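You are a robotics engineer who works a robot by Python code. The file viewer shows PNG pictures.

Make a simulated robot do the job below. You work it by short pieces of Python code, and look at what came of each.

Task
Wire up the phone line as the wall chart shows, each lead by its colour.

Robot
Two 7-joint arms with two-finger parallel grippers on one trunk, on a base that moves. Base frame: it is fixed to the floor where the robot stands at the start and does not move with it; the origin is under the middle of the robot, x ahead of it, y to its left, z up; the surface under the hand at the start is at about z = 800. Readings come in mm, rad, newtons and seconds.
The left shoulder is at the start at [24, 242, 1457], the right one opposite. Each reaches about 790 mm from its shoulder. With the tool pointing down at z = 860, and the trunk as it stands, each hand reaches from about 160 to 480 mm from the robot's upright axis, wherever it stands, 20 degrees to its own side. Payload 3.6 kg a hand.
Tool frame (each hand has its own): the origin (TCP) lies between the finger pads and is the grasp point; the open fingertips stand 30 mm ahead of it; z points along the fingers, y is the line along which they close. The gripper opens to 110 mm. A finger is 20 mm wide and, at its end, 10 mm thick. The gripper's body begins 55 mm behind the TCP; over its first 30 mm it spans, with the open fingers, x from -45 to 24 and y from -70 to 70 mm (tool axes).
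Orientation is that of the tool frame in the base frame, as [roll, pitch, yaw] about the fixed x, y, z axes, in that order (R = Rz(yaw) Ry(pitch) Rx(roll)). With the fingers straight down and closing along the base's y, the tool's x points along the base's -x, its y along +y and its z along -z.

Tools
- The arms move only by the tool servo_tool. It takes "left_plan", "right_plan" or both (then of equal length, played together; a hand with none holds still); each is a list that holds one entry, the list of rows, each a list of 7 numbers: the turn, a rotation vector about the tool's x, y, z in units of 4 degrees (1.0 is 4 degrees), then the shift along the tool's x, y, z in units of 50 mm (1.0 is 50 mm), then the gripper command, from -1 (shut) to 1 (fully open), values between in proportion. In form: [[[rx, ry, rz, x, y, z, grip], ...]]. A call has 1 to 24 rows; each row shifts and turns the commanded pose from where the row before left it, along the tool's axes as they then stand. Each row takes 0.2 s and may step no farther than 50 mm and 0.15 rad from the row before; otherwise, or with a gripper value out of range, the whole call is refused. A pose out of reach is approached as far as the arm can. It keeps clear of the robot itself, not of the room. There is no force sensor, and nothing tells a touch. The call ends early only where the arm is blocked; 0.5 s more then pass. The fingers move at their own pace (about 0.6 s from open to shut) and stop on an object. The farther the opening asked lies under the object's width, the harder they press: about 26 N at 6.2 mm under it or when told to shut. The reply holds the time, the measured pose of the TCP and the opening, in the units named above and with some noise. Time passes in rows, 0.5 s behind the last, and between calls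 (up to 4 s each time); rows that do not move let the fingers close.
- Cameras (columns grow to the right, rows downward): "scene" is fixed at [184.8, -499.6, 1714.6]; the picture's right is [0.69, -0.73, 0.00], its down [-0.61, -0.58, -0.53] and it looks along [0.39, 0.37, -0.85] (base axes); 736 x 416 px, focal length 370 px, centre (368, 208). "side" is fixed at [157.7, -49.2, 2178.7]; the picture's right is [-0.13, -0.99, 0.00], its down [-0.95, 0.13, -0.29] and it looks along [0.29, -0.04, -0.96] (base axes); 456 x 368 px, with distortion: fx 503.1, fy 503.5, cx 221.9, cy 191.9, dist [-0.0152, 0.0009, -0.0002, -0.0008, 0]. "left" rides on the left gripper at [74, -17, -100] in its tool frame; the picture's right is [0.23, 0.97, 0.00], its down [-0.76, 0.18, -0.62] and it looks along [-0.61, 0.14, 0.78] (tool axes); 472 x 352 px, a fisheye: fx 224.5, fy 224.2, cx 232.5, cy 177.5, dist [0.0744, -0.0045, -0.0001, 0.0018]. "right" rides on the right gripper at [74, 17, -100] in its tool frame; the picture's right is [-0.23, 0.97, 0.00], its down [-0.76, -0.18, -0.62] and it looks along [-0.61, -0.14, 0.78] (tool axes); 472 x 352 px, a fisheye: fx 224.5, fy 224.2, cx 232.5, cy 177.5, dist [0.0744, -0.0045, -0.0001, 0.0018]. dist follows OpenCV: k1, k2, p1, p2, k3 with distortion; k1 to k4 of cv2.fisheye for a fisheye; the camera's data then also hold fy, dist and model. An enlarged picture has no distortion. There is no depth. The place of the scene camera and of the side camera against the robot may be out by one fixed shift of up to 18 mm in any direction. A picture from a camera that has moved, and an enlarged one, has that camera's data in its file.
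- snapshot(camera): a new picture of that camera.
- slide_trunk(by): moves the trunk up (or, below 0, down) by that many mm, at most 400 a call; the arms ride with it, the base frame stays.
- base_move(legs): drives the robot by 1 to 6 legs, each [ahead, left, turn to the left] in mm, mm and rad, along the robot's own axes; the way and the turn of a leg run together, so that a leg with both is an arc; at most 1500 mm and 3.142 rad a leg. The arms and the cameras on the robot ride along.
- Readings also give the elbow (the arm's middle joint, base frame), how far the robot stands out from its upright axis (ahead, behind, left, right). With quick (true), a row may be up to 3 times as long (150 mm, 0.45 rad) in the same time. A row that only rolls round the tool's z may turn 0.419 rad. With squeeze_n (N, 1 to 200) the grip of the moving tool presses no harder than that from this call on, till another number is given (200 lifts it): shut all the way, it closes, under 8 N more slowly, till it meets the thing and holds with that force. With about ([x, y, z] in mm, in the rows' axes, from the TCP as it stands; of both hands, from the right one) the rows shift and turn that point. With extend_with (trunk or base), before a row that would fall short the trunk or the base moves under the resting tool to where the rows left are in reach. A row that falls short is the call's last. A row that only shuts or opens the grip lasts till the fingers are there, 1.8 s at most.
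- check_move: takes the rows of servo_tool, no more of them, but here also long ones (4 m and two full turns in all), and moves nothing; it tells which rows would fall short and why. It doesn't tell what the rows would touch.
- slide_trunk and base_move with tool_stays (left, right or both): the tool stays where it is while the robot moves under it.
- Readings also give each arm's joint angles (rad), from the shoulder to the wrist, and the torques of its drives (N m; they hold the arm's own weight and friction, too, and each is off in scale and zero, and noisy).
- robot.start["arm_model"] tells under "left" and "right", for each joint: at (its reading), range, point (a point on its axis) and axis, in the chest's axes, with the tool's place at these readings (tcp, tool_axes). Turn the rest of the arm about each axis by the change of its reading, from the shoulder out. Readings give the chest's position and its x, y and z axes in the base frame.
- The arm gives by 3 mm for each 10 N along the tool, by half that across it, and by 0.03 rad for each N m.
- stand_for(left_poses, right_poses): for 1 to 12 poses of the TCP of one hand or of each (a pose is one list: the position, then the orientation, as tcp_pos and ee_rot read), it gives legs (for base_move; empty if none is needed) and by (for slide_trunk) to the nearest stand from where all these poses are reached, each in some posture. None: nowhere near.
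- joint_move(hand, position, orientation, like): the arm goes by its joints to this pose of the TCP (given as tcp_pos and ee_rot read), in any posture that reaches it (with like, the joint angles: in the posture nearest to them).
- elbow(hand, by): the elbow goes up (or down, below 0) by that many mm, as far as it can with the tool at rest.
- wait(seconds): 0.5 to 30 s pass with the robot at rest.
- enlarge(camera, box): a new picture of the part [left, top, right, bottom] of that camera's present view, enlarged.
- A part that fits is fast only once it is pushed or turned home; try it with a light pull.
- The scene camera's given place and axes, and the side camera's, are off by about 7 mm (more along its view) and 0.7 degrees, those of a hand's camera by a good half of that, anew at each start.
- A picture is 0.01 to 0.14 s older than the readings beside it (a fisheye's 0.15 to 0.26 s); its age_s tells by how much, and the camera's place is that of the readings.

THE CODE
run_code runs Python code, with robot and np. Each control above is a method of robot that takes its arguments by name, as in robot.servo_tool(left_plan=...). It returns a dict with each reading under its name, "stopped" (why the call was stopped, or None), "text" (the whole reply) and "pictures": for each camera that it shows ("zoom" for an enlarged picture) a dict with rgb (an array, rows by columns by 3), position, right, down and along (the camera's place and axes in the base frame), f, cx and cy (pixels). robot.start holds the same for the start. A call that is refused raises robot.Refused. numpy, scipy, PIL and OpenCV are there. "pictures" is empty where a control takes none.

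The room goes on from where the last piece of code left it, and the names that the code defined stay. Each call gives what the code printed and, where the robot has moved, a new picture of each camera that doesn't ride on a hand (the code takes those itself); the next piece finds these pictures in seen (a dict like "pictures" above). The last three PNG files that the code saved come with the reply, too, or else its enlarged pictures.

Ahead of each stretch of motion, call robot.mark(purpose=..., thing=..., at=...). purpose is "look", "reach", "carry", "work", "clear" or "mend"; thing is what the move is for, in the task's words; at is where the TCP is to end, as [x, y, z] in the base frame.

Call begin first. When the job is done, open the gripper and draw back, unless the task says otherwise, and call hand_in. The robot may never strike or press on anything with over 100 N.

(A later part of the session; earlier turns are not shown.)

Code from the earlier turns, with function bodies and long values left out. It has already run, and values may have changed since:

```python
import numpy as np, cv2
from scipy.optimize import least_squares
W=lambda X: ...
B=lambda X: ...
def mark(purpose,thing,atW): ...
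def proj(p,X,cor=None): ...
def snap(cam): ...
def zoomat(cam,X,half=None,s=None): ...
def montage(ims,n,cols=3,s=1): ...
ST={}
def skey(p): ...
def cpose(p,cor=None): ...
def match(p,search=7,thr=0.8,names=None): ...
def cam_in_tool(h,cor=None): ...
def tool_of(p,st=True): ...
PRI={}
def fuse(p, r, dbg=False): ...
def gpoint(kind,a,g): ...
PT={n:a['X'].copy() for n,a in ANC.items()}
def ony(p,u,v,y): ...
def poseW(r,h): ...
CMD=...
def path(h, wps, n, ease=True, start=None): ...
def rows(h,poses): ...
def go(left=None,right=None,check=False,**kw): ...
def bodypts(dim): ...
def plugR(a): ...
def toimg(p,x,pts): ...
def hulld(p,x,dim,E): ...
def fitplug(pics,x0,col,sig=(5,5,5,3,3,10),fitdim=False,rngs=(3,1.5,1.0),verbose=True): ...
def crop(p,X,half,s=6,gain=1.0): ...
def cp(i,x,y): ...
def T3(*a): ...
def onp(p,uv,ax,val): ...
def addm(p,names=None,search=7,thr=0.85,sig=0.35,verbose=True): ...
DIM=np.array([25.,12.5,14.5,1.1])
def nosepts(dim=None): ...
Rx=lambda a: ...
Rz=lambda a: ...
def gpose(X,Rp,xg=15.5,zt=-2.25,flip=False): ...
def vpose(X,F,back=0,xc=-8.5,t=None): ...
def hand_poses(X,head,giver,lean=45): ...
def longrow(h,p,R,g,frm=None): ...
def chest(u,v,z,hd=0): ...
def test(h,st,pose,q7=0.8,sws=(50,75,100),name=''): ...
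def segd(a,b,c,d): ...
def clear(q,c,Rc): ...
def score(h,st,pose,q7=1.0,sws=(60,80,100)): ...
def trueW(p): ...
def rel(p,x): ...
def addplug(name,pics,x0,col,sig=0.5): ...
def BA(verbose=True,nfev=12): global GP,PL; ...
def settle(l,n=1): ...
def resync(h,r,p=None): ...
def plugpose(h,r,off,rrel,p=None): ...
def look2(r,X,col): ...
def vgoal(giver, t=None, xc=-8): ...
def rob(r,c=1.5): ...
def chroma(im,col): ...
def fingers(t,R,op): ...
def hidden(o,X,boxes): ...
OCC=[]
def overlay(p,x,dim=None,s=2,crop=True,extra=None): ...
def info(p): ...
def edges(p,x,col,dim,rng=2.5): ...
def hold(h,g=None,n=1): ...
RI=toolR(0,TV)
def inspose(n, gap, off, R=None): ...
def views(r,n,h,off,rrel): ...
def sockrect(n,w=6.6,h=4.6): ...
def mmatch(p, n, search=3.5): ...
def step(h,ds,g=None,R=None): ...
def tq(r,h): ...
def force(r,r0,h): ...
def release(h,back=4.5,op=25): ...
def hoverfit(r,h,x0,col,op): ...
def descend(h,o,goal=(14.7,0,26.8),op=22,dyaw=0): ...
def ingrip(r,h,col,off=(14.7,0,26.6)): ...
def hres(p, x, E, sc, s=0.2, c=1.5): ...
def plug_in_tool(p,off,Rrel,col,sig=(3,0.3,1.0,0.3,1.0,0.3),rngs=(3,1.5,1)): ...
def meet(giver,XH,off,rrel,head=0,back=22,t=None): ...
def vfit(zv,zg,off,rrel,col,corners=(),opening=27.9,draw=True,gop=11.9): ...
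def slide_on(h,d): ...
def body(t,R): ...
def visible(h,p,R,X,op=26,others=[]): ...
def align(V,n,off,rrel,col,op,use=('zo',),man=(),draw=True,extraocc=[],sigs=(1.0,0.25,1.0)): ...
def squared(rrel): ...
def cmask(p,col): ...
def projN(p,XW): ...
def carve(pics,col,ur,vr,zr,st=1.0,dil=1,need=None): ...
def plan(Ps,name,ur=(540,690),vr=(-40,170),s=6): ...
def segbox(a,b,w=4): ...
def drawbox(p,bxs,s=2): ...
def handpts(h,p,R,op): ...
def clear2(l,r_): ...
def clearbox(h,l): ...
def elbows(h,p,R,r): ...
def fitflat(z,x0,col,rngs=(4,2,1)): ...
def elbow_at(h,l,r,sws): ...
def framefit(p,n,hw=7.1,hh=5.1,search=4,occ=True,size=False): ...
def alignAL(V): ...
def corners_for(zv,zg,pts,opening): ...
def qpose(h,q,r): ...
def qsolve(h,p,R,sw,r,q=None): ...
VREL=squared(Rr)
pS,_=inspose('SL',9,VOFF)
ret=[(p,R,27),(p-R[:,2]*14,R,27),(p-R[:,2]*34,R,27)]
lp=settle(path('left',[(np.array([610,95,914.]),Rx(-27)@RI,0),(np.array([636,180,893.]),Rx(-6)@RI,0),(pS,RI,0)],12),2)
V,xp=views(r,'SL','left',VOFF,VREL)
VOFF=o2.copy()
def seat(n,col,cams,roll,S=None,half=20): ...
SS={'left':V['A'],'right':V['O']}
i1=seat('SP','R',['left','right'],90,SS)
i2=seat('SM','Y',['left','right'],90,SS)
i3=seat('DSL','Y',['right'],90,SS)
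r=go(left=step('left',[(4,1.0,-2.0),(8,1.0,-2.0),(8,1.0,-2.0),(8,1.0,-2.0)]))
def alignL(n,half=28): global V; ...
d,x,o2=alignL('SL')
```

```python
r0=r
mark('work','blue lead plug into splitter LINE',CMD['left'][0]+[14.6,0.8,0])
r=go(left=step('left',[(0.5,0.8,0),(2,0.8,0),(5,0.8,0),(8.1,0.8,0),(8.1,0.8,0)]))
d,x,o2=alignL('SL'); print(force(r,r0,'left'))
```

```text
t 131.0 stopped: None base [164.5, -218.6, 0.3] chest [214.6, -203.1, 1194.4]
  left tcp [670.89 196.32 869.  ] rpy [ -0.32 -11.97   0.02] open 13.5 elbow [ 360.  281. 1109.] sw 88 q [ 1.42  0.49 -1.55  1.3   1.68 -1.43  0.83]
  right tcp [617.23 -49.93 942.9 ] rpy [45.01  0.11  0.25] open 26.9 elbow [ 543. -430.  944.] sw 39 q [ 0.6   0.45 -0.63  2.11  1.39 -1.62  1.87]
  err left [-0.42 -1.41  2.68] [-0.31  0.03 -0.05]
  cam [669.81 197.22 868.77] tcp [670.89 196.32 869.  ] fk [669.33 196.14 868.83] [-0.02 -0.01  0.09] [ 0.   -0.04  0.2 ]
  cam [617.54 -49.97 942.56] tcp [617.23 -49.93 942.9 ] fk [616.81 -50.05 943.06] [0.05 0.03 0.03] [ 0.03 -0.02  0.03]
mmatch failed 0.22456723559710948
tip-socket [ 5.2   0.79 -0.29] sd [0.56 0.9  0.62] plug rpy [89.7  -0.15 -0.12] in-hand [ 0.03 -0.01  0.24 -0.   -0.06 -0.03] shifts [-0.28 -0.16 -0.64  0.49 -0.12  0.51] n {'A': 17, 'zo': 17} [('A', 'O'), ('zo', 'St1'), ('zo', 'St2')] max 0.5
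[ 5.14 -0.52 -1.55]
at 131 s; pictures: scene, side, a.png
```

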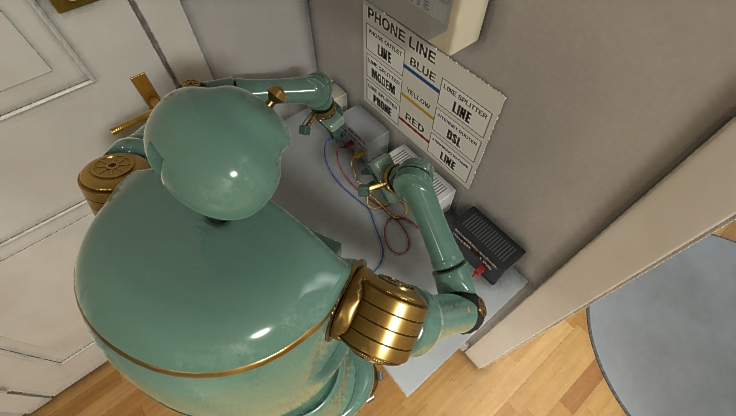

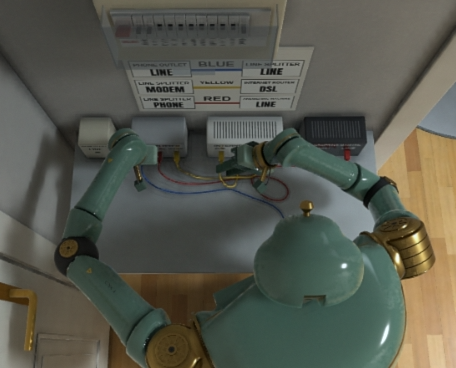

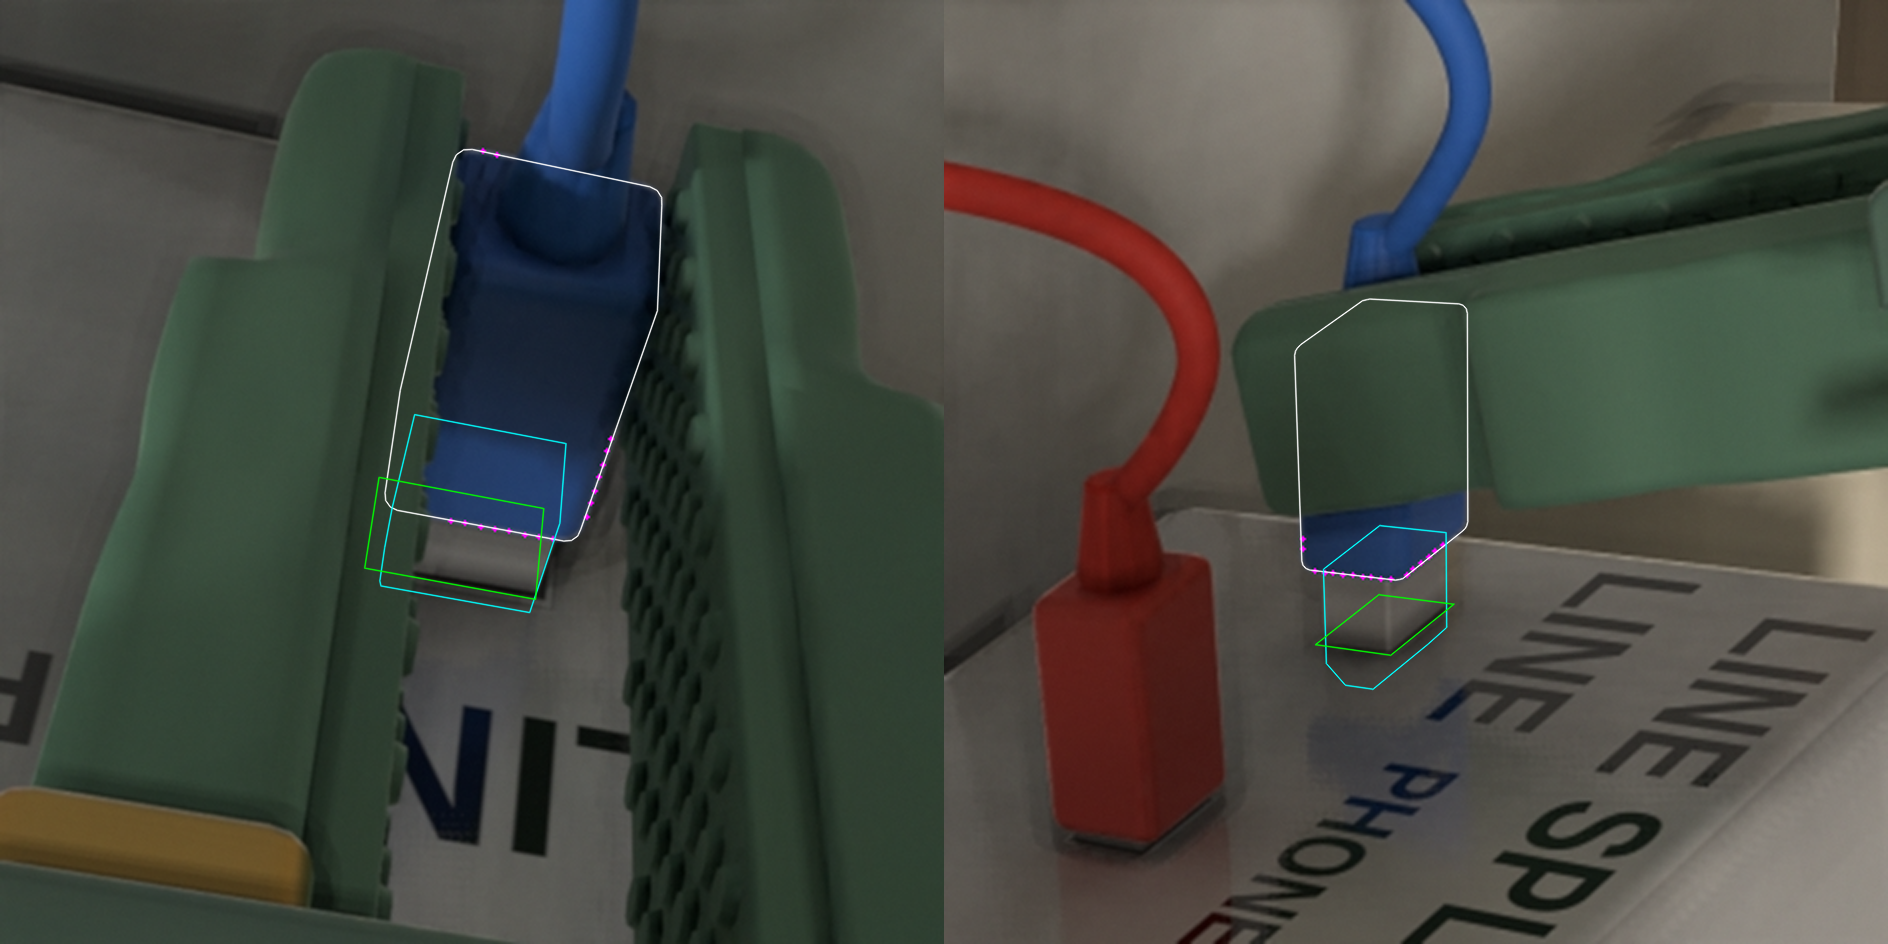

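```python
r=go(left=step('left',[(4,-0.3,0),(8,-0.4,0),(12,-0.4,0),(16,-0.4,0),(16,-0.4,0),(16,-0.4,0)]))
d,x,o2=alignL('SL'); print(force(r,r0,'left'))
zp=zoomat('right',B(PT['SL']-[5,24,0]),half=16,s=V['O']); montage([zp],'b.png',1,2.5)
```

```text
t 132.3 stopped: None base [164.3, -218.5, 0.3] chest [211.5, -202.1, 1194.1]
  left tcp [676.94 195.63 867.9 ] rpy [ -0.21 -11.12  -0.1 ] open 13.5 elbow [ 368.  271. 1114.] sw 87 q [ 1.43  0.44 -1.54  1.22  1.71 -1.45  0.79]
  right tcp [614.85 -49.55 943.2 ] rpy [45.01 -0.06  0.25] open 26.9 elbow [ 543. -430.  944.] sw 39 q [ 0.6   0.45 -0.63  2.11  1.38 -1.62  1.87]
  err left [-10.37  -1.7    1.58] [-0.2   0.88 -0.14]
  cam [676.64 196.53 868.21] tcp [676.94 195.63 867.9 ] fk [677.12 196.82 869.43] [-0.02 -0.02  0.08] [-0.06 -0.02  0.04]
  cam [614.46 -49.58 942.65] tcp [614.85 -49.55 943.2 ] fk [614.55 -49.22 943.69] [0.06 0.02 0.  ] [ 0.02 -0.1  -0.03]
mmatch failed -1.0
tip-socket [12.75  0.2   0.23] sd [0.95 0.97 0.92] plug rpy [89.8   0.68 -0.2 ] in-hand [ 0.17  0.04 -0.01  0.01 -0.09 -0.03] shifts [ 0.97 -0.11  0.79  0.75  0.14  1.13] n {'A': 17, 'zo': 17} [('A', 'O')] max 0.8
[25.84  1.1  -2.68]
at 132 s; pictures: scene, side, a.png, b.png
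```

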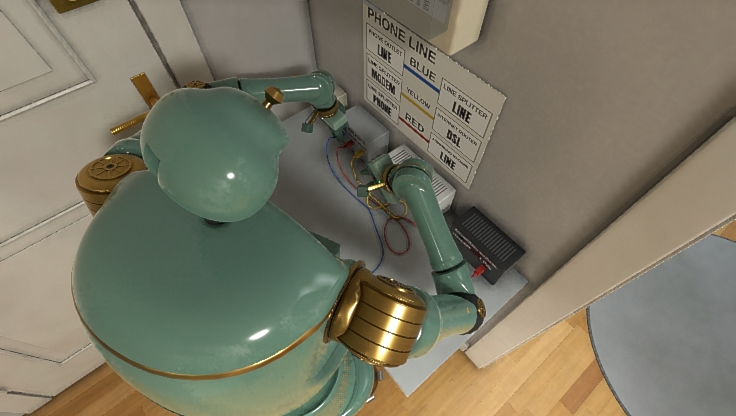

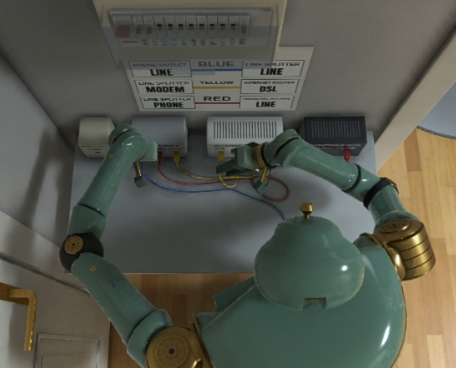

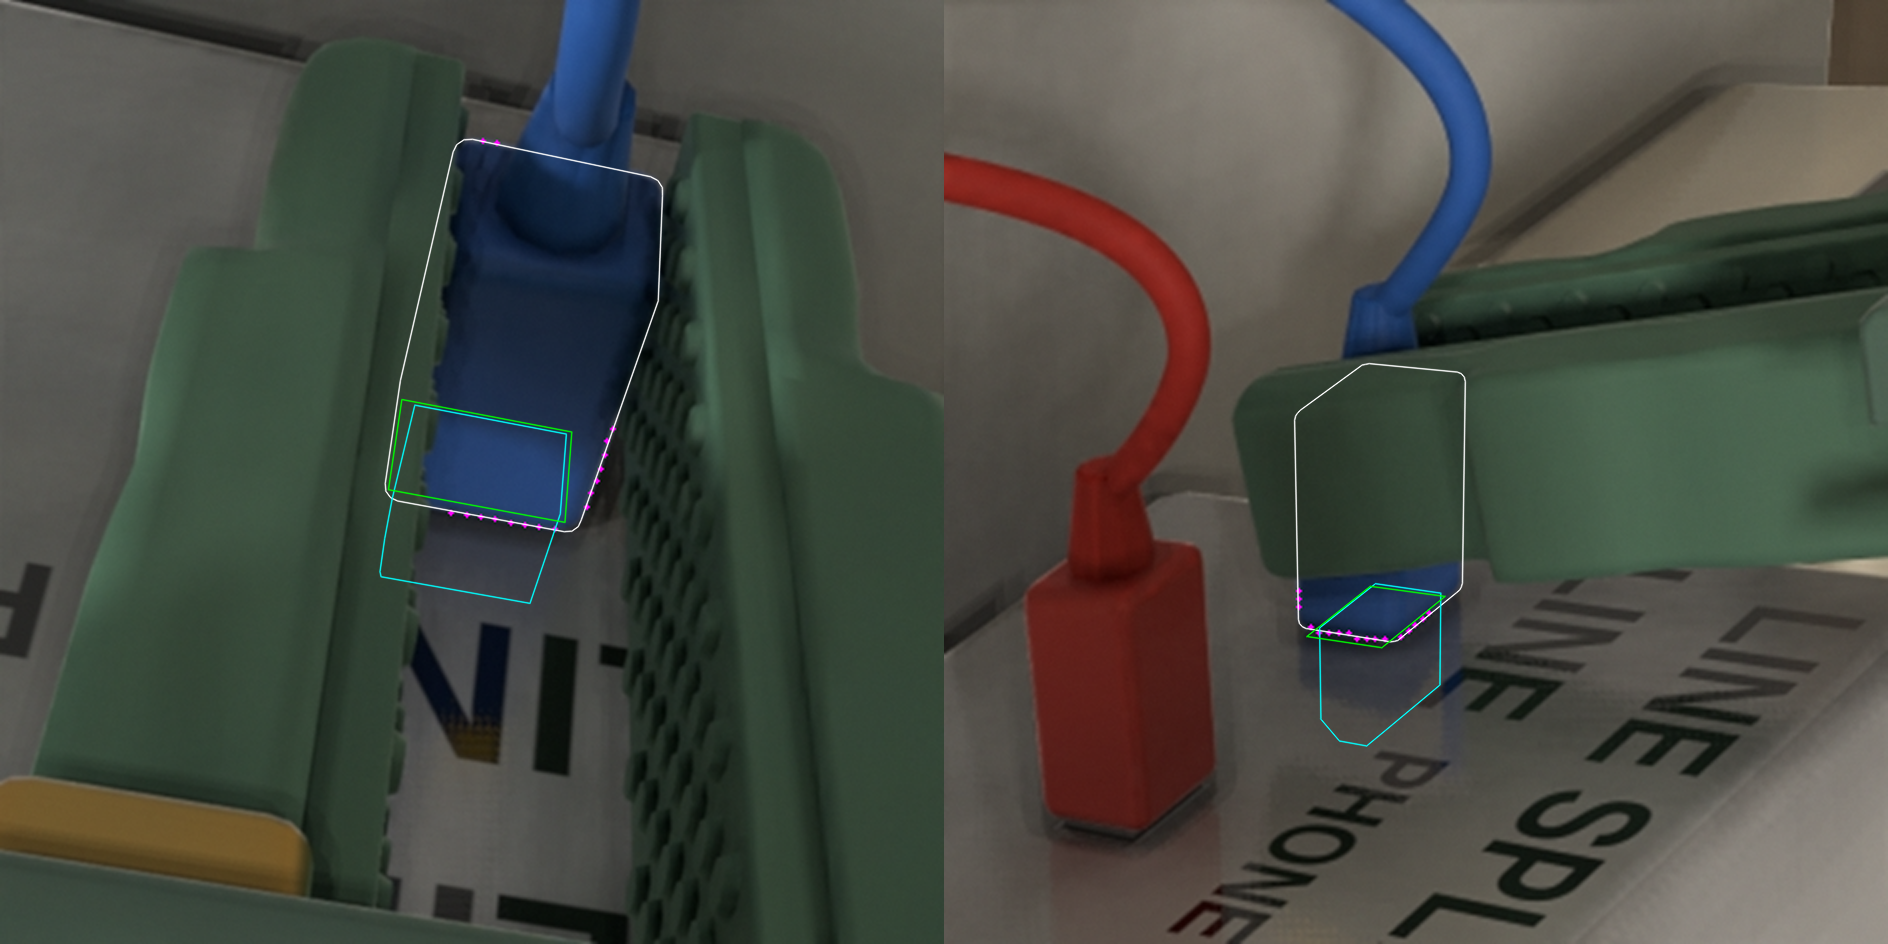

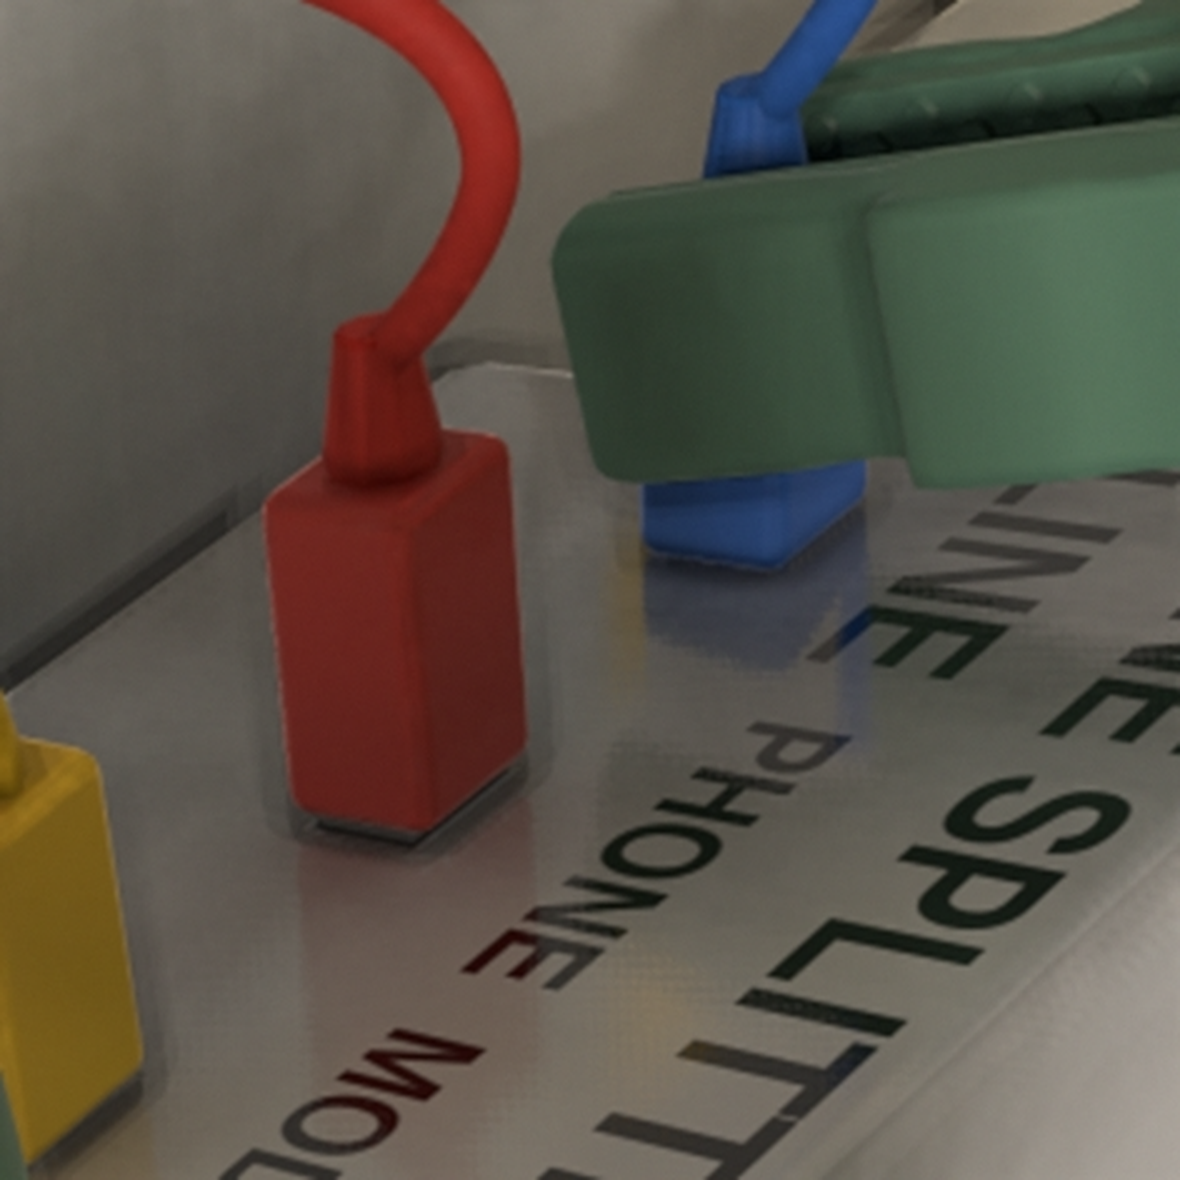

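```python
zp0=zp
r=go(left=step('left',[(-5,0,0),(-10,0,0),(-12.8,0,0),(-12.8,0,0),(-12.8,0,0)]))
d,x,o2=alignL('SL'); print(force(r,r0,'left'))
zp=zoomat('right',B(PT['SL']-[5,24,0]),half=16,s=V['O']); montage([zp0,zp],'a.png',2,2)
```

```text
t 133.4 stopped: None base [164.9, -218.6, 0.298] chest [215.8, -202.7, 1194.3]
  left tcp [677.   196.65 867.5 ] rpy [ -0.03 -12.38   0.3 ] open 13.5 elbow [ 362.  277. 1114.] sw 89 q [ 1.44  0.47 -1.57  1.28  1.68 -1.4   0.82]
  right tcp [617.73 -49.16 941.5 ] rpy [45.01  0.11  0.25] open 26.9 elbow [ 543. -430.  944.] sw 39 q [ 0.6   0.45 -0.63  2.11  1.38 -1.62  1.86]
  err left [ 2.49 -0.68  1.18] [-0.03 -0.38  0.3 ]
  cam [676.14 197.9  867.48] tcp [677.   196.65 867.5 ] fk [676.35 195.93 867.63] [0.09 0.03 0.11] [-0.11  0.01  0.01]
  cam [618.13 -49.68 941.63] tcp [617.73 -49.16 941.5 ] fk [618.42 -49.78 942.01] [ 0.07 -0.05  0.08] [ 0.03 -0.08 -0.03]
mmatch failed 0.10784219459802633
tip-socket [13.24  0.98  0.26] sd [0.96 0.97 0.9 ] plug rpy [89.87 -0.59  0.24] in-hand [ 0.29  0.06 -0.25  0.   -0.03 -0.05] shifts [ 1.59 -1.04  0.47  1.04 -0.24  0.81] n {'A': 17, 'zo': 19} [('A', 'O')] max 1.1
[-0.04 -3.1  -4.13]
at 133 s; pictures: scene, side, a.png
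```

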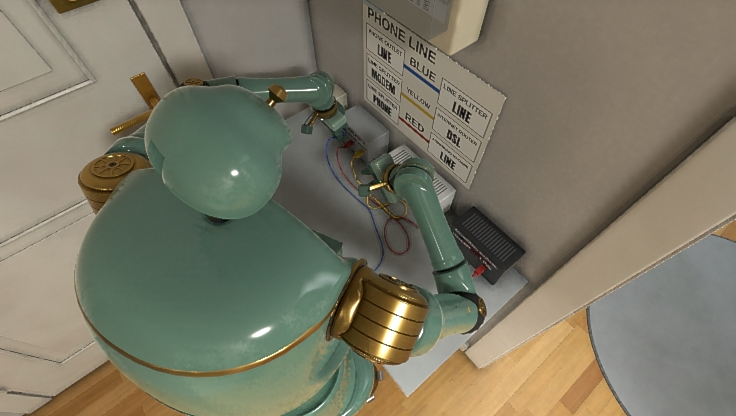

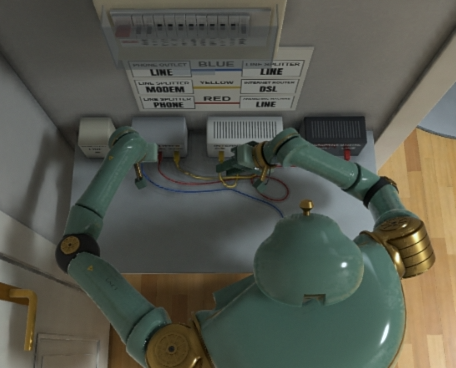

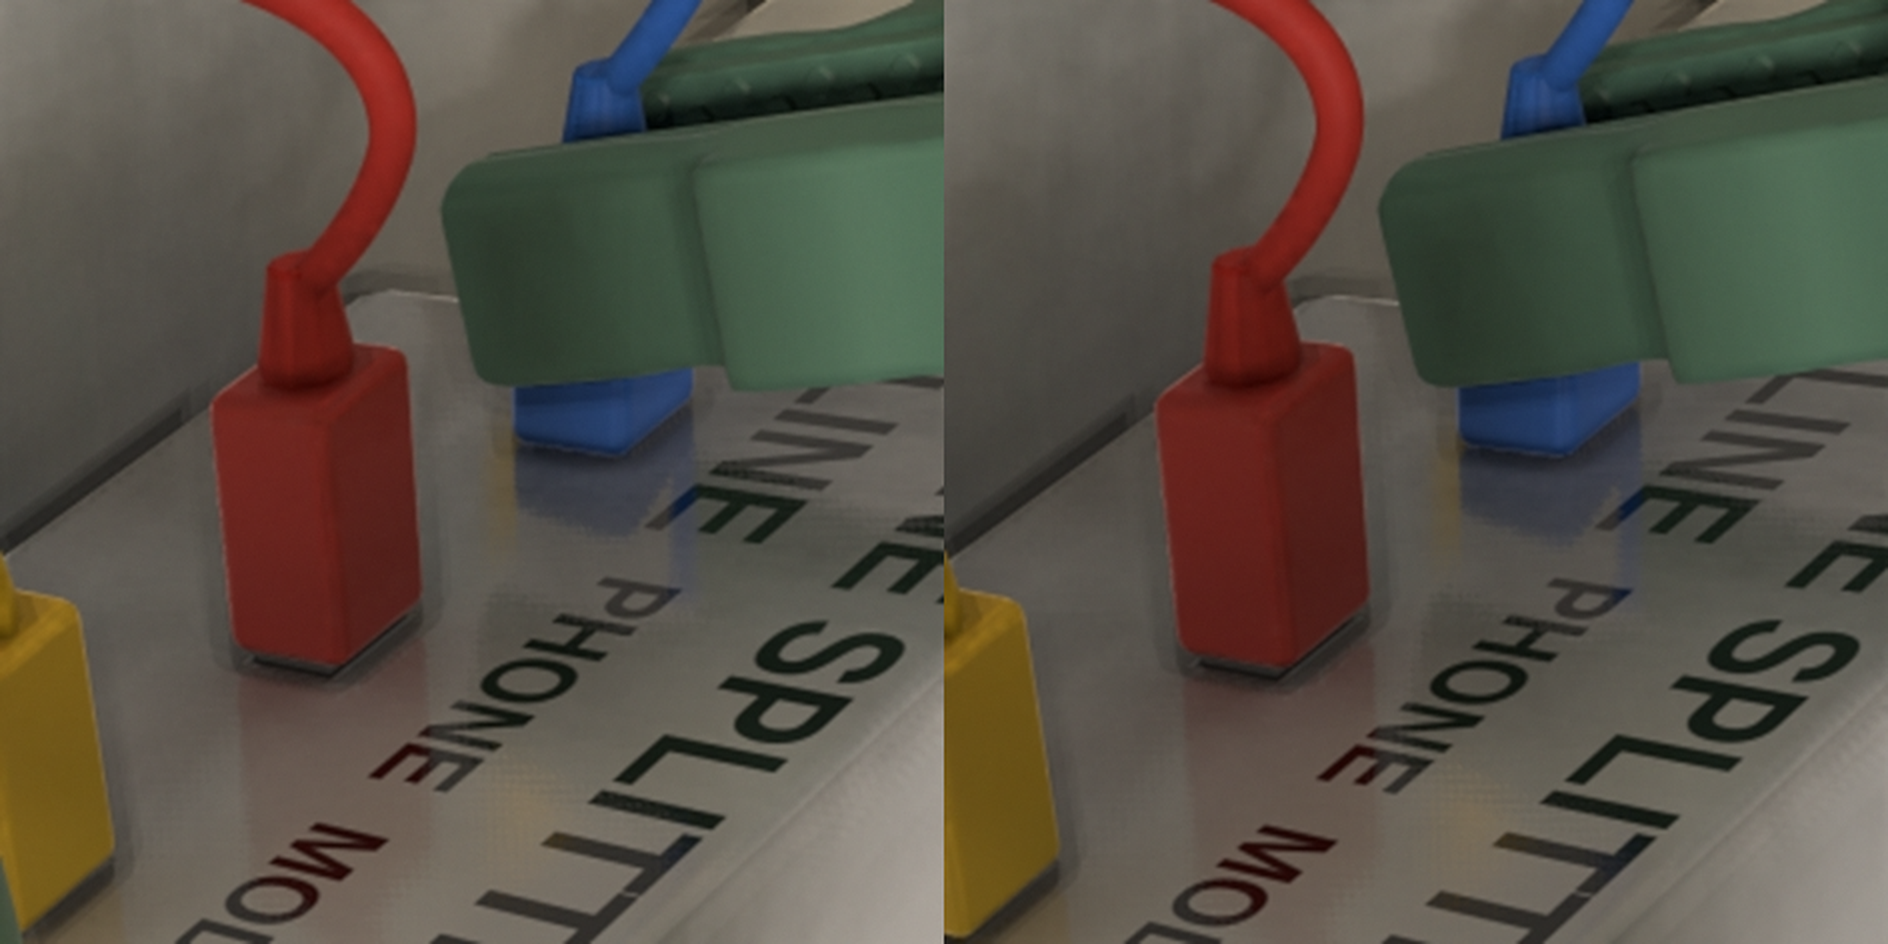

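```python
rel_=release('left',back=4.0); p1=rel_[-1][0]; R1=rel_[-1][1]
mark('clear','blue lead plug in splitter LINE',p1-R1[:,2]*30)
r=go(left=rel_+[(p1-R1[:,2]*14,R1,25),(p1-R1[:,2]*30,R1,25)])
A=snap('left'); O_=snap('right'); fuse(A,r,True); fuse(O_,r,True); SS={'left':A,'right':O_}
OCC[:]=fingers(*trueW(A),25)+fingers(*trueW(O_),27)
i1=seat('SL','B',['right'],90,SS); i2=seat('SP','R',['right'],90,SS); i3=seat('SM','Y',['right'],90,SS)
zp=zoomat('right',B(PT['SL']-[5,24,0]),half=16,s=O_); zq=zoomat('left',B(PT['SP']-[10,0,0]),half=75,s=A); montage([zp,zq],'a.png',2,2)
```

```text
t 135.1 stopped: None base [164.6, -218.6, 0.3] chest [214.6, -202.1, 1194.7]
  left tcp [672.01 196.27 898.3 ] rpy [ -0.15 -12.09   0.13] open 24.9 elbow [ 360.  284. 1130.] sw 89 q [ 1.49  0.5  -1.56  1.34  1.74 -1.47  0.87]
  right tcp [617.68 -50.28 941.7 ] rpy [45.01  0.11  0.25] open 26.9 elbow [ 543. -430.  944.] sw 39 q [ 0.6   0.45 -0.63  2.11  1.38 -1.62  1.86]
  err left [-0.26 -1.06  2.64] [-0.15 -0.09  0.1 ]
  cam [672.24 196.08 898.01] tcp [672.01 196.27 898.3 ] fk [670.78 197.08 898.09] [-0.11  0.05 -0.05] [-0.11  0.04 -0.  ]
  cam [617.88 -50.57 942.23] tcp [617.68 -50.28 941.7 ] fk [617.26 -49.11 942.74] [0.06 0.09 0.12] [0.03 0.02 0.04]
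SL right gap -0.05 sd 0.17 shift [-0.22  0.39  0.24] pitch 0.03 57 ['St1', 'St1', 'St3', 'Su1', 'Su2', 'Su3']
SP right gap 1.38 sd 0.16 shift [0.09 0.9  0.11] pitch -0.94 66 ['St1', 'St3', 'Su1', 'Su2', 'Su3']
SM right gap 0.53 sd 0.16 shift [ 1.1   2.59 -0.81] pitch -1.25 37 ['St3', 'St1', 'St3', 'Su1', 'Su2', 'Su3']
at 135 s; pictures: scene, side, a.png
```

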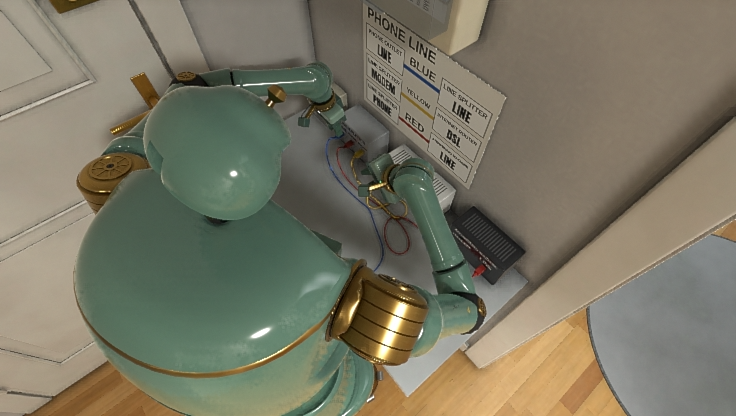

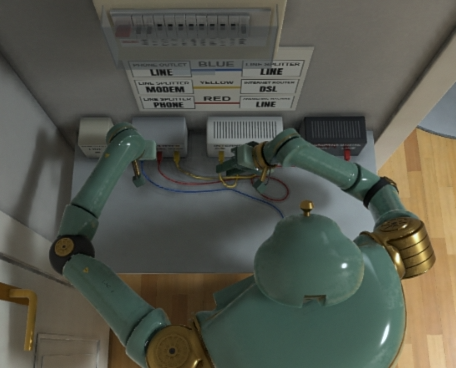

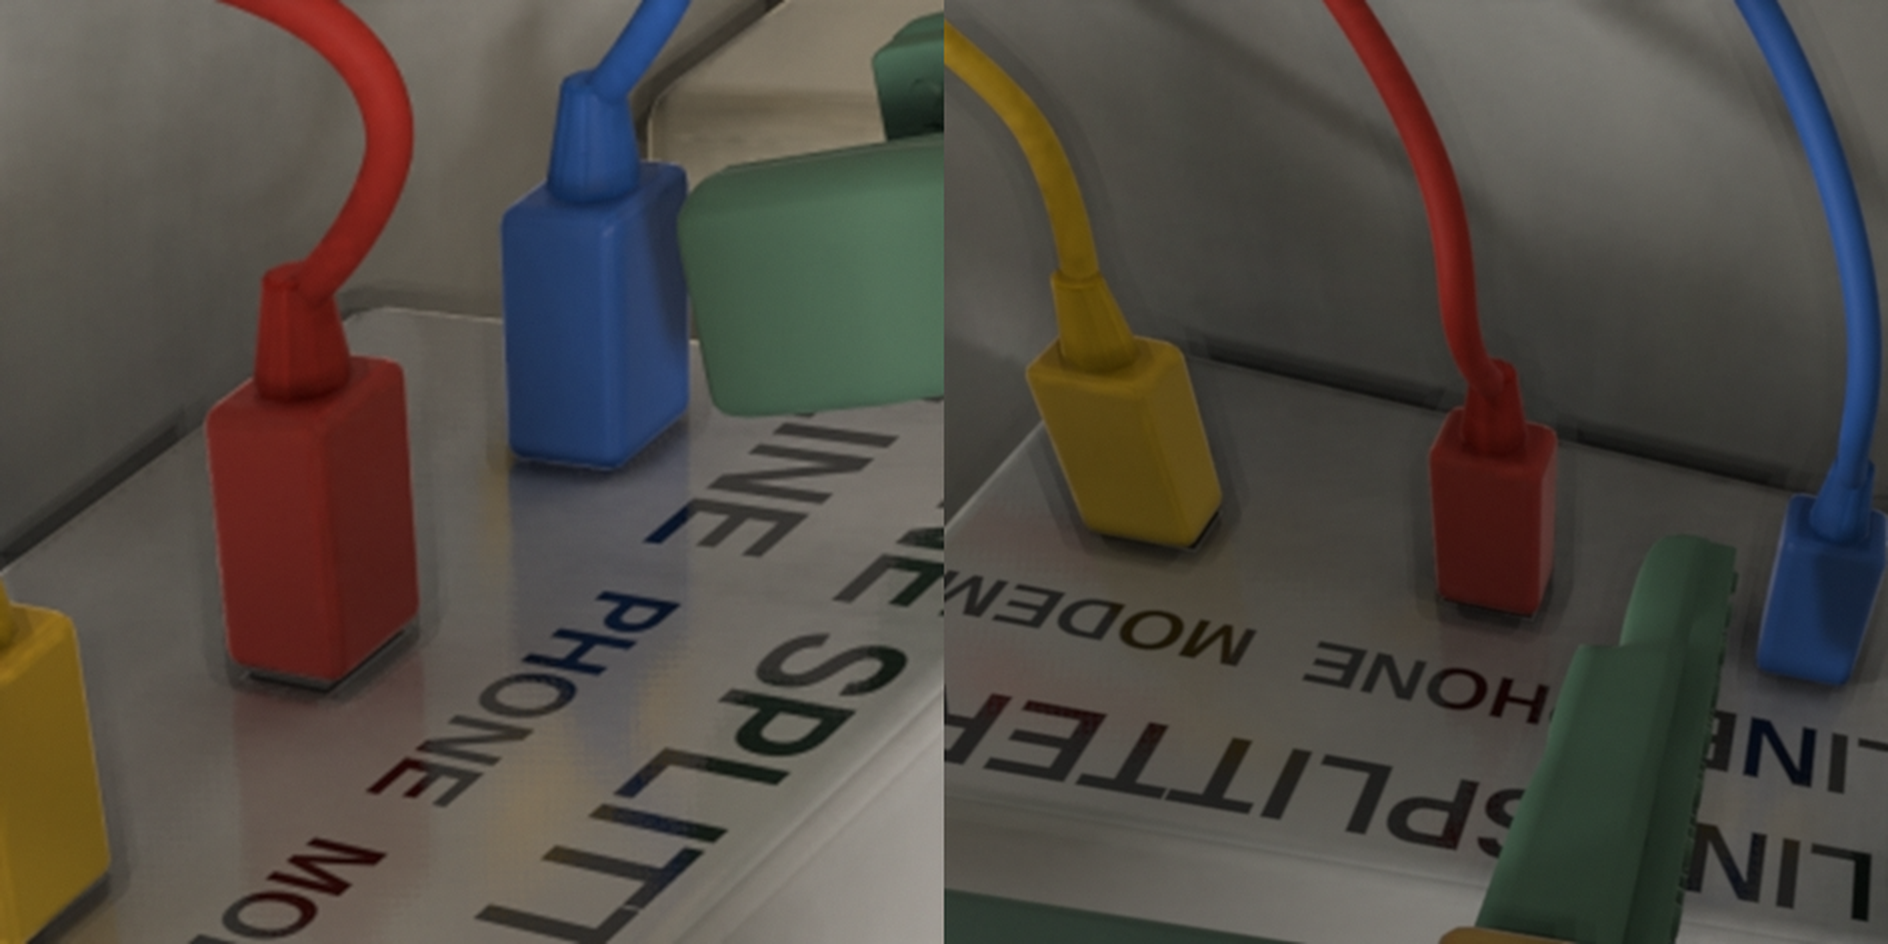

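```python
ims=[]
for c,n,hf in(('left','DSL',16),('left','AL',8),('right','AL',14),('scene','AL',14),('side','AL',10),('scene','DSL',14)):
    s=SS.get(c) or snap(c); X=B(PT[n]-[8,0,0]); uv=proj(s,X); print(c,n,uv)
    if 0<uv[0]<s['rgb'].shape[1] and 0<uv[1]<s['rgb'].shape[0]: ims.append(cv2.resize(zoomat(c,X,half=hf,s=s)['rgb'],(640,560),interpolation=cv2.INTER_CUBIC))
montage(ims,'a.png',3,1)
```

```text
left DSL [ -1.92 103.  ]
left AL [-125.53   92.07]
right AL [-36.5  383.59]
scene AL [481.18 269.05]
side AL [346.93 153.67]
scene DSL [387.8  179.05]
at 135 s; pictures: a.png
```

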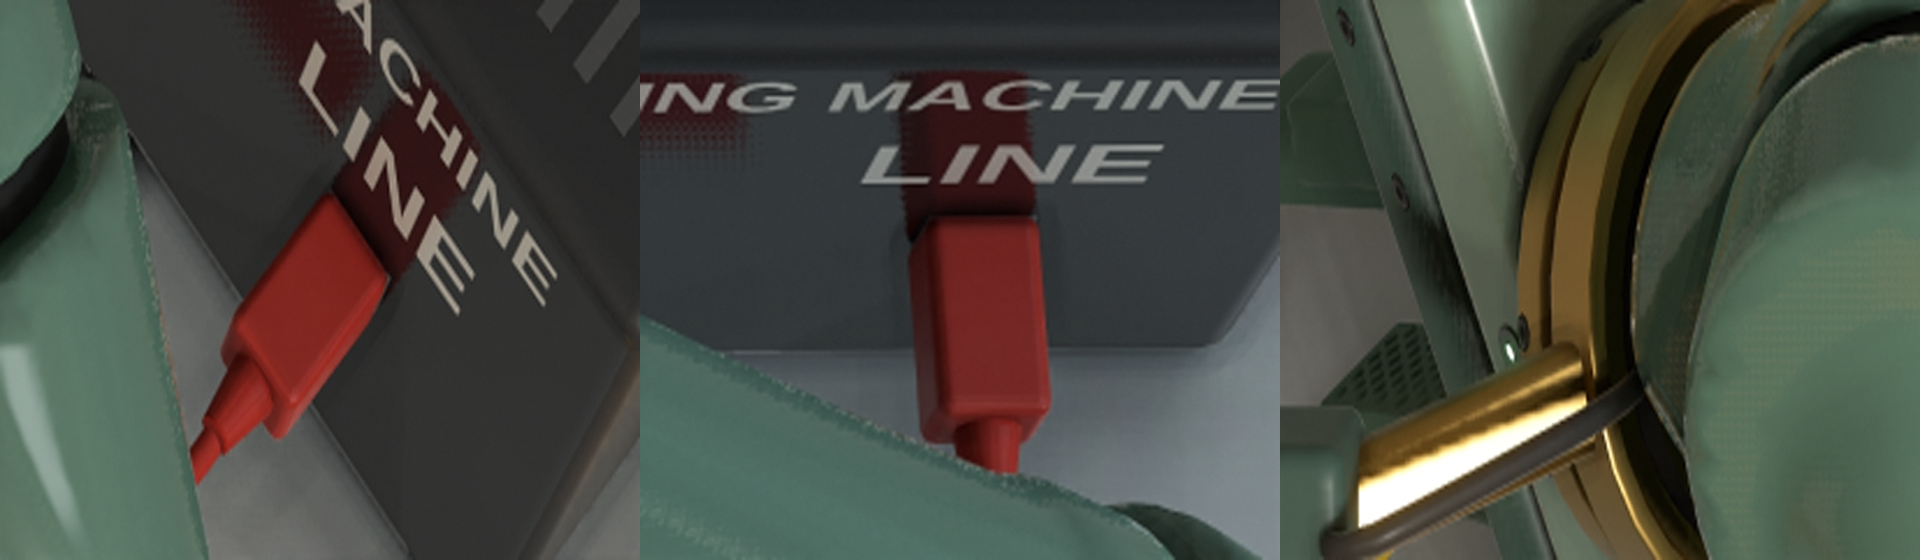

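```python
pseat=p1.copy(); print(pseat)
pSP=pseat+[-2.4,-48.0,0]; upv=-RI[:,2]
mark('mend','red lead plug in splitter PHONE',pSP)
lp=settle(path('left',[((pseat+pSP)/2+upv*34,RI,26),(pSP+upv*24,RI,26),(pSP,RI,26)],6),1)
print([q[0].round() for q in lp])
r=go(left=lp); r0=r
A=snap('left'); fuse(A,r,True); ST[skey(A)]=PRI[skey(A)]; z=zoomat('left',B(PT['SP']-[12,0,0]),half=50,s=A); OCC[:]=fingers(*trueW(A),26)
x=fitplug([z],np.r_[PT['SP']-[13.9,0,0],90,0,0],'R',sig=(1,1.5,1,.3,1,.5),rngs=(3,1.5,1)); print(rel(A,x)[0]); montage([overlay(z,x,crop=False)],'a.png')
```

```text
[678.51 197.33 866.32]
[array([671., 189., 898.]), array([670., 173., 900.]), array([671., 155., 895.]), array([672., 149., 886.]), array([674., 149., 874.]), array([676., 149., 866.]), array([676., 149., 866.])]
t 136.7 stopped: None base [164.6, -218.6, 0.3] chest [214.6, -202.1, 1194.7]
  left tcp [675.   148.94 867.4 ] rpy [ -0.26 -11.97   0.25] open 25.7 elbow [ 375.  263. 1113.] sw 89 q [ 1.44  0.41 -1.59  1.33  1.66 -1.43  0.96]
  right tcp [617.66 -50.18 941.8 ] rpy [45.01  0.11  0.25] open 26.9 elbow [ 543. -430.  944.] sw 39 q [ 0.6   0.45 -0.63  2.11  1.38 -1.62  1.86]
  err left [-1.11 -0.38  1.08] [-0.26  0.02  0.19]
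  cam [674.91 149.28 865.92] tcp [675.   148.94 867.4 ] fk [674.52 149.6  866.56] [-0.08 -0.    0.07] [-0.08  0.01  0.05]
plug [688.65 148.82 843.6   90.    -0.73  -0.32] dim [25.  12.5 14.5  1.1] n [59] med 0.56
[-8.62 -0.24 25.4 ]
at 137 s; pictures: scene, side, a.png
```

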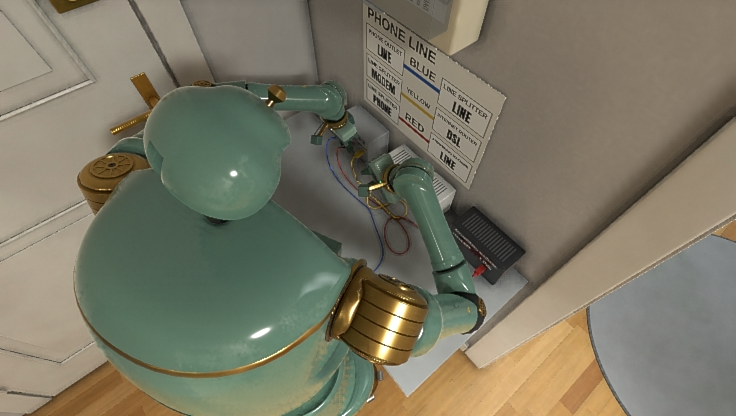

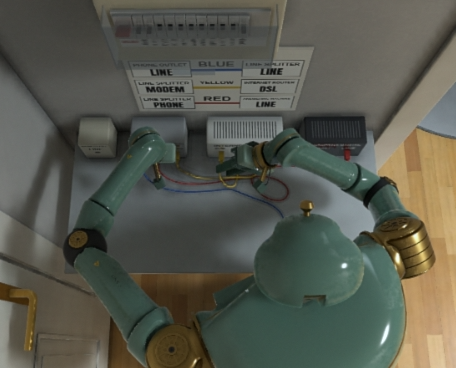

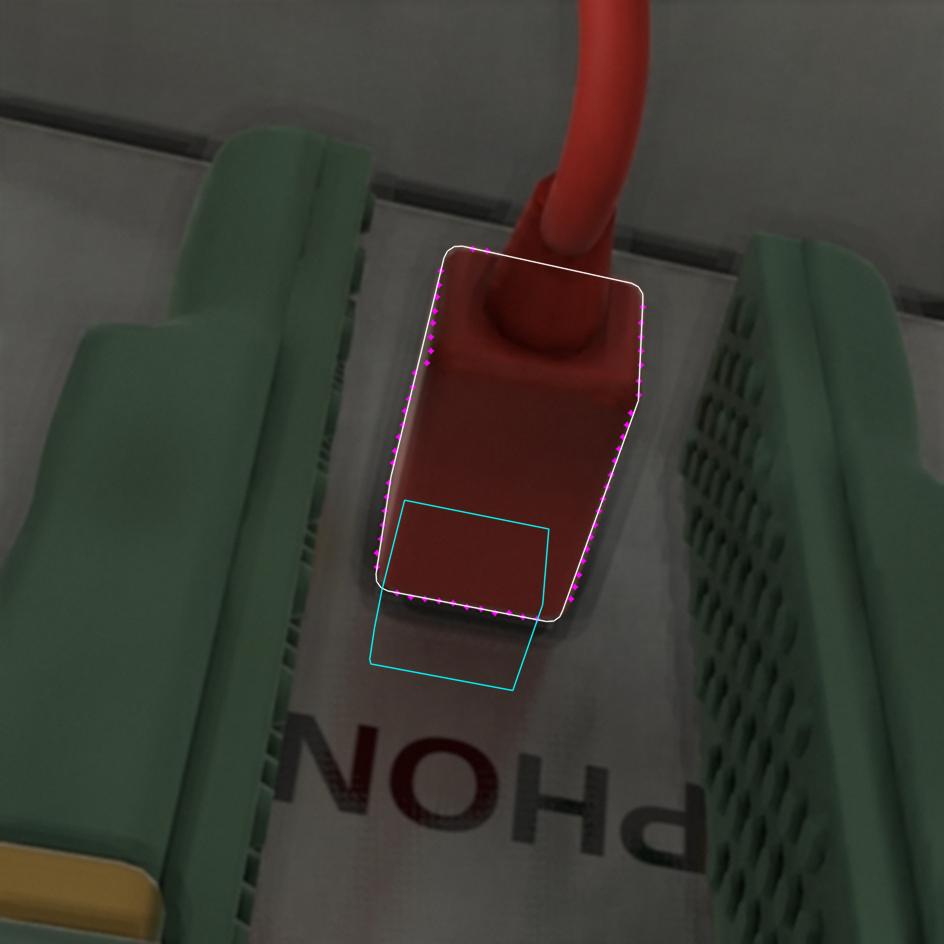

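```python
mark('work','red lead plug in splitter PHONE',pSP+[1.4,0,0])
r=go(left=step('left',[(0,-0.2,0)],g=0)+step('left',[(4,-0.2,0),(8,-0.2,0),(10.8,-0.2,0),(10.8,-0.2,0),(10.8,-0.2,0)],g=0)); print(force(r,r0,'left'))
O_=snap('right'); fuse(O_,r,True); zp=zoomat('right',B(PT['SP']-[5,0,0]),half=24,s=O_); montage([zp],'a.png',1,2)
```

```text
t 138.5 stopped: None base [164.5, -218.6, 0.3] chest [211.3, -202.8, 1195.1]
  left tcp [676.53 149.56 868.3 ] rpy [ -0.15 -10.6   -0.1 ] open 13.7 elbow [ 384.  256. 1114.] sw 89 q [ 1.44  0.38 -1.58  1.28  1.69 -1.46  0.93]
  right tcp [614.58 -50.5  943.5 ] rpy [45.01 -0.06  0.25] open 26.9 elbow [ 543. -430.  944.] sw 39 q [ 0.6   0.45 -0.63  2.11  1.38 -1.62  1.86]
  err left [-10.38   0.43   1.98] [-0.14  1.4  -0.13]
[26.62  0.84  1.58]
  cam [614.78 -49.45 943.38] tcp [614.58 -50.5  943.5 ] fk [614.73 -50.09 944.2 ] [0.03 0.09 0.04] [ 0.    0.03 -0.02]
at 139 s; pictures: scene, side, a.png
```

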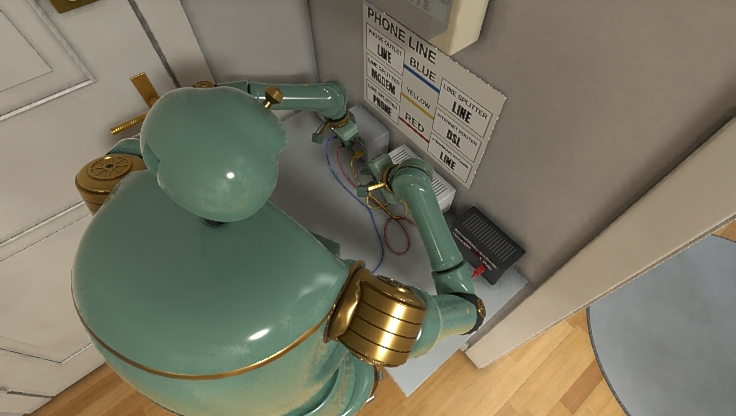

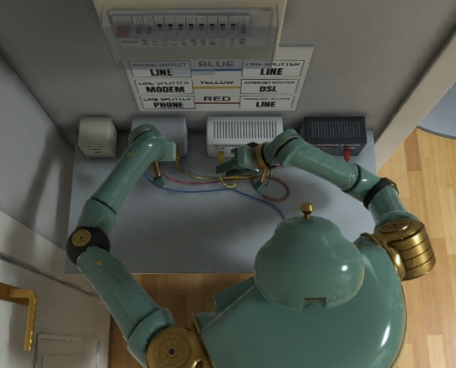

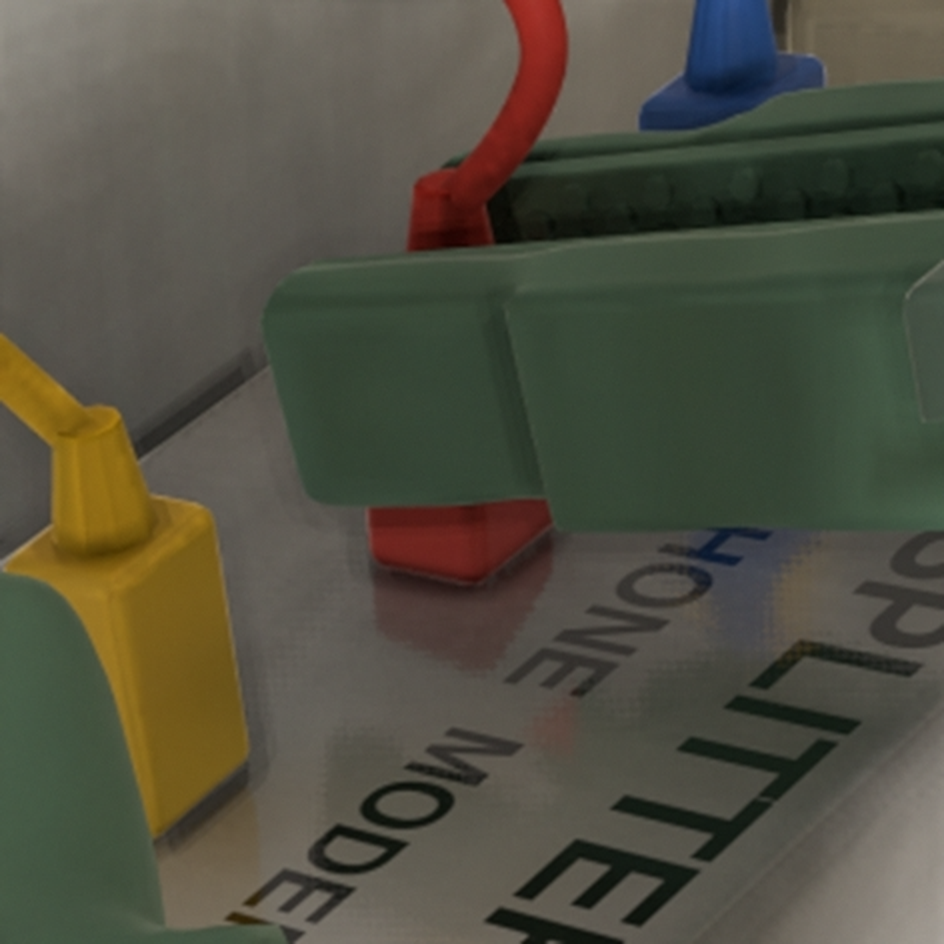

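```python
a=step('left',[(-4,0,0),(-8.2,0,0)])+step('left',[(-8.2,0,0)],g=26); p1=a[-1][0]
pSM=pSP+[0.5,-48.2,0]
lp=a+settle(path('left',[(p1+upv*26,RI,26),((p1+pSM)/2+upv*34,RI,26),(pSM+upv*24,RI,26),(pSM,RI,26)],9,start=a[-1]),1)
print([q[0].round() for q in lp],clear2(lp,hold('right',n=len(lp))))
mark('mend','yellow lead plug in splitter MODEM',pSM)
r=go(left=lp); r0=r
A=snap('left'); fuse(A,r,True); ST[skey(A)]=PRI[skey(A)]; z=zoomat('left',B(PT['SM']-[12,0,0]),half=50,s=A); OCC[:]=fingers(*trueW(A),26)
x=fitplug([z],np.r_[PT['SM']-[13.4,0,0],90,0,0],'Y',sig=(1,1.5,1,.3,1,.5),rngs=(3,1.5,1)); o=rel(A,x)[0]; print(o)
montage([overlay(z,x,crop=False),cv2.resize(zoomat('left',B(PT['SP']+[-10,24,0]),half=60,s=A)['rgb'],None,fx=2,fy=2)],'a.png',2)
```

```text
[array([683., 149., 866.]), array([679., 149., 866.]), array([679., 149., 866.]), array([677., 149., 875.]), array([674., 149., 888.]), array([672., 146., 895.]), array([671., 131., 899.]), array([671., 116., 898.]), array([671., 103., 892.]), array([673., 101., 884.]), array([675., 101., 873.]), array([677., 101., 866.]), array([677., 101., 866.])] [106. 106. 106. 106. 106. 102.  87.  73.  59.  58.  58.  58.  58.]
t 141.7 stopped: None base [164.6, -218.6, 0.3] chest [215.0, -203.2, 1194.0]
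  left tcp [673.85 100.15 867.  ] rpy [ -0.09 -11.8   -0.21] open 26.1 elbow [ 392.  245. 1112.] sw 91 q [ 1.46  0.33 -1.63  1.38  1.65 -1.45  1.09]
  right tcp [618.39 -48.87 942.8 ] rpy [45.01  0.11  0.25] open 26.9 elbow [ 547. -433.  943.] sw 39 q [ 0.6   0.45 -0.63  2.12  1.39 -1.62  1.87]
  err left [-2.76 -0.98  0.68] [-0.09  0.2  -0.23]
  cam [673.78  99.89 867.52] tcp [673.85 100.15 867.  ] fk [674.19  99.17 869.01] [-0.13  0.01  0.03] [-0.04  0.09  0.1 ]
plug [687.3   99.68 846.69  89.83   0.19   1.79] dim [25.  12.5 14.5  1.1] n [59] med 0.35
[-8.99 -0.27 22.89]
at 142 s; pictures: scene, side, a.png
```

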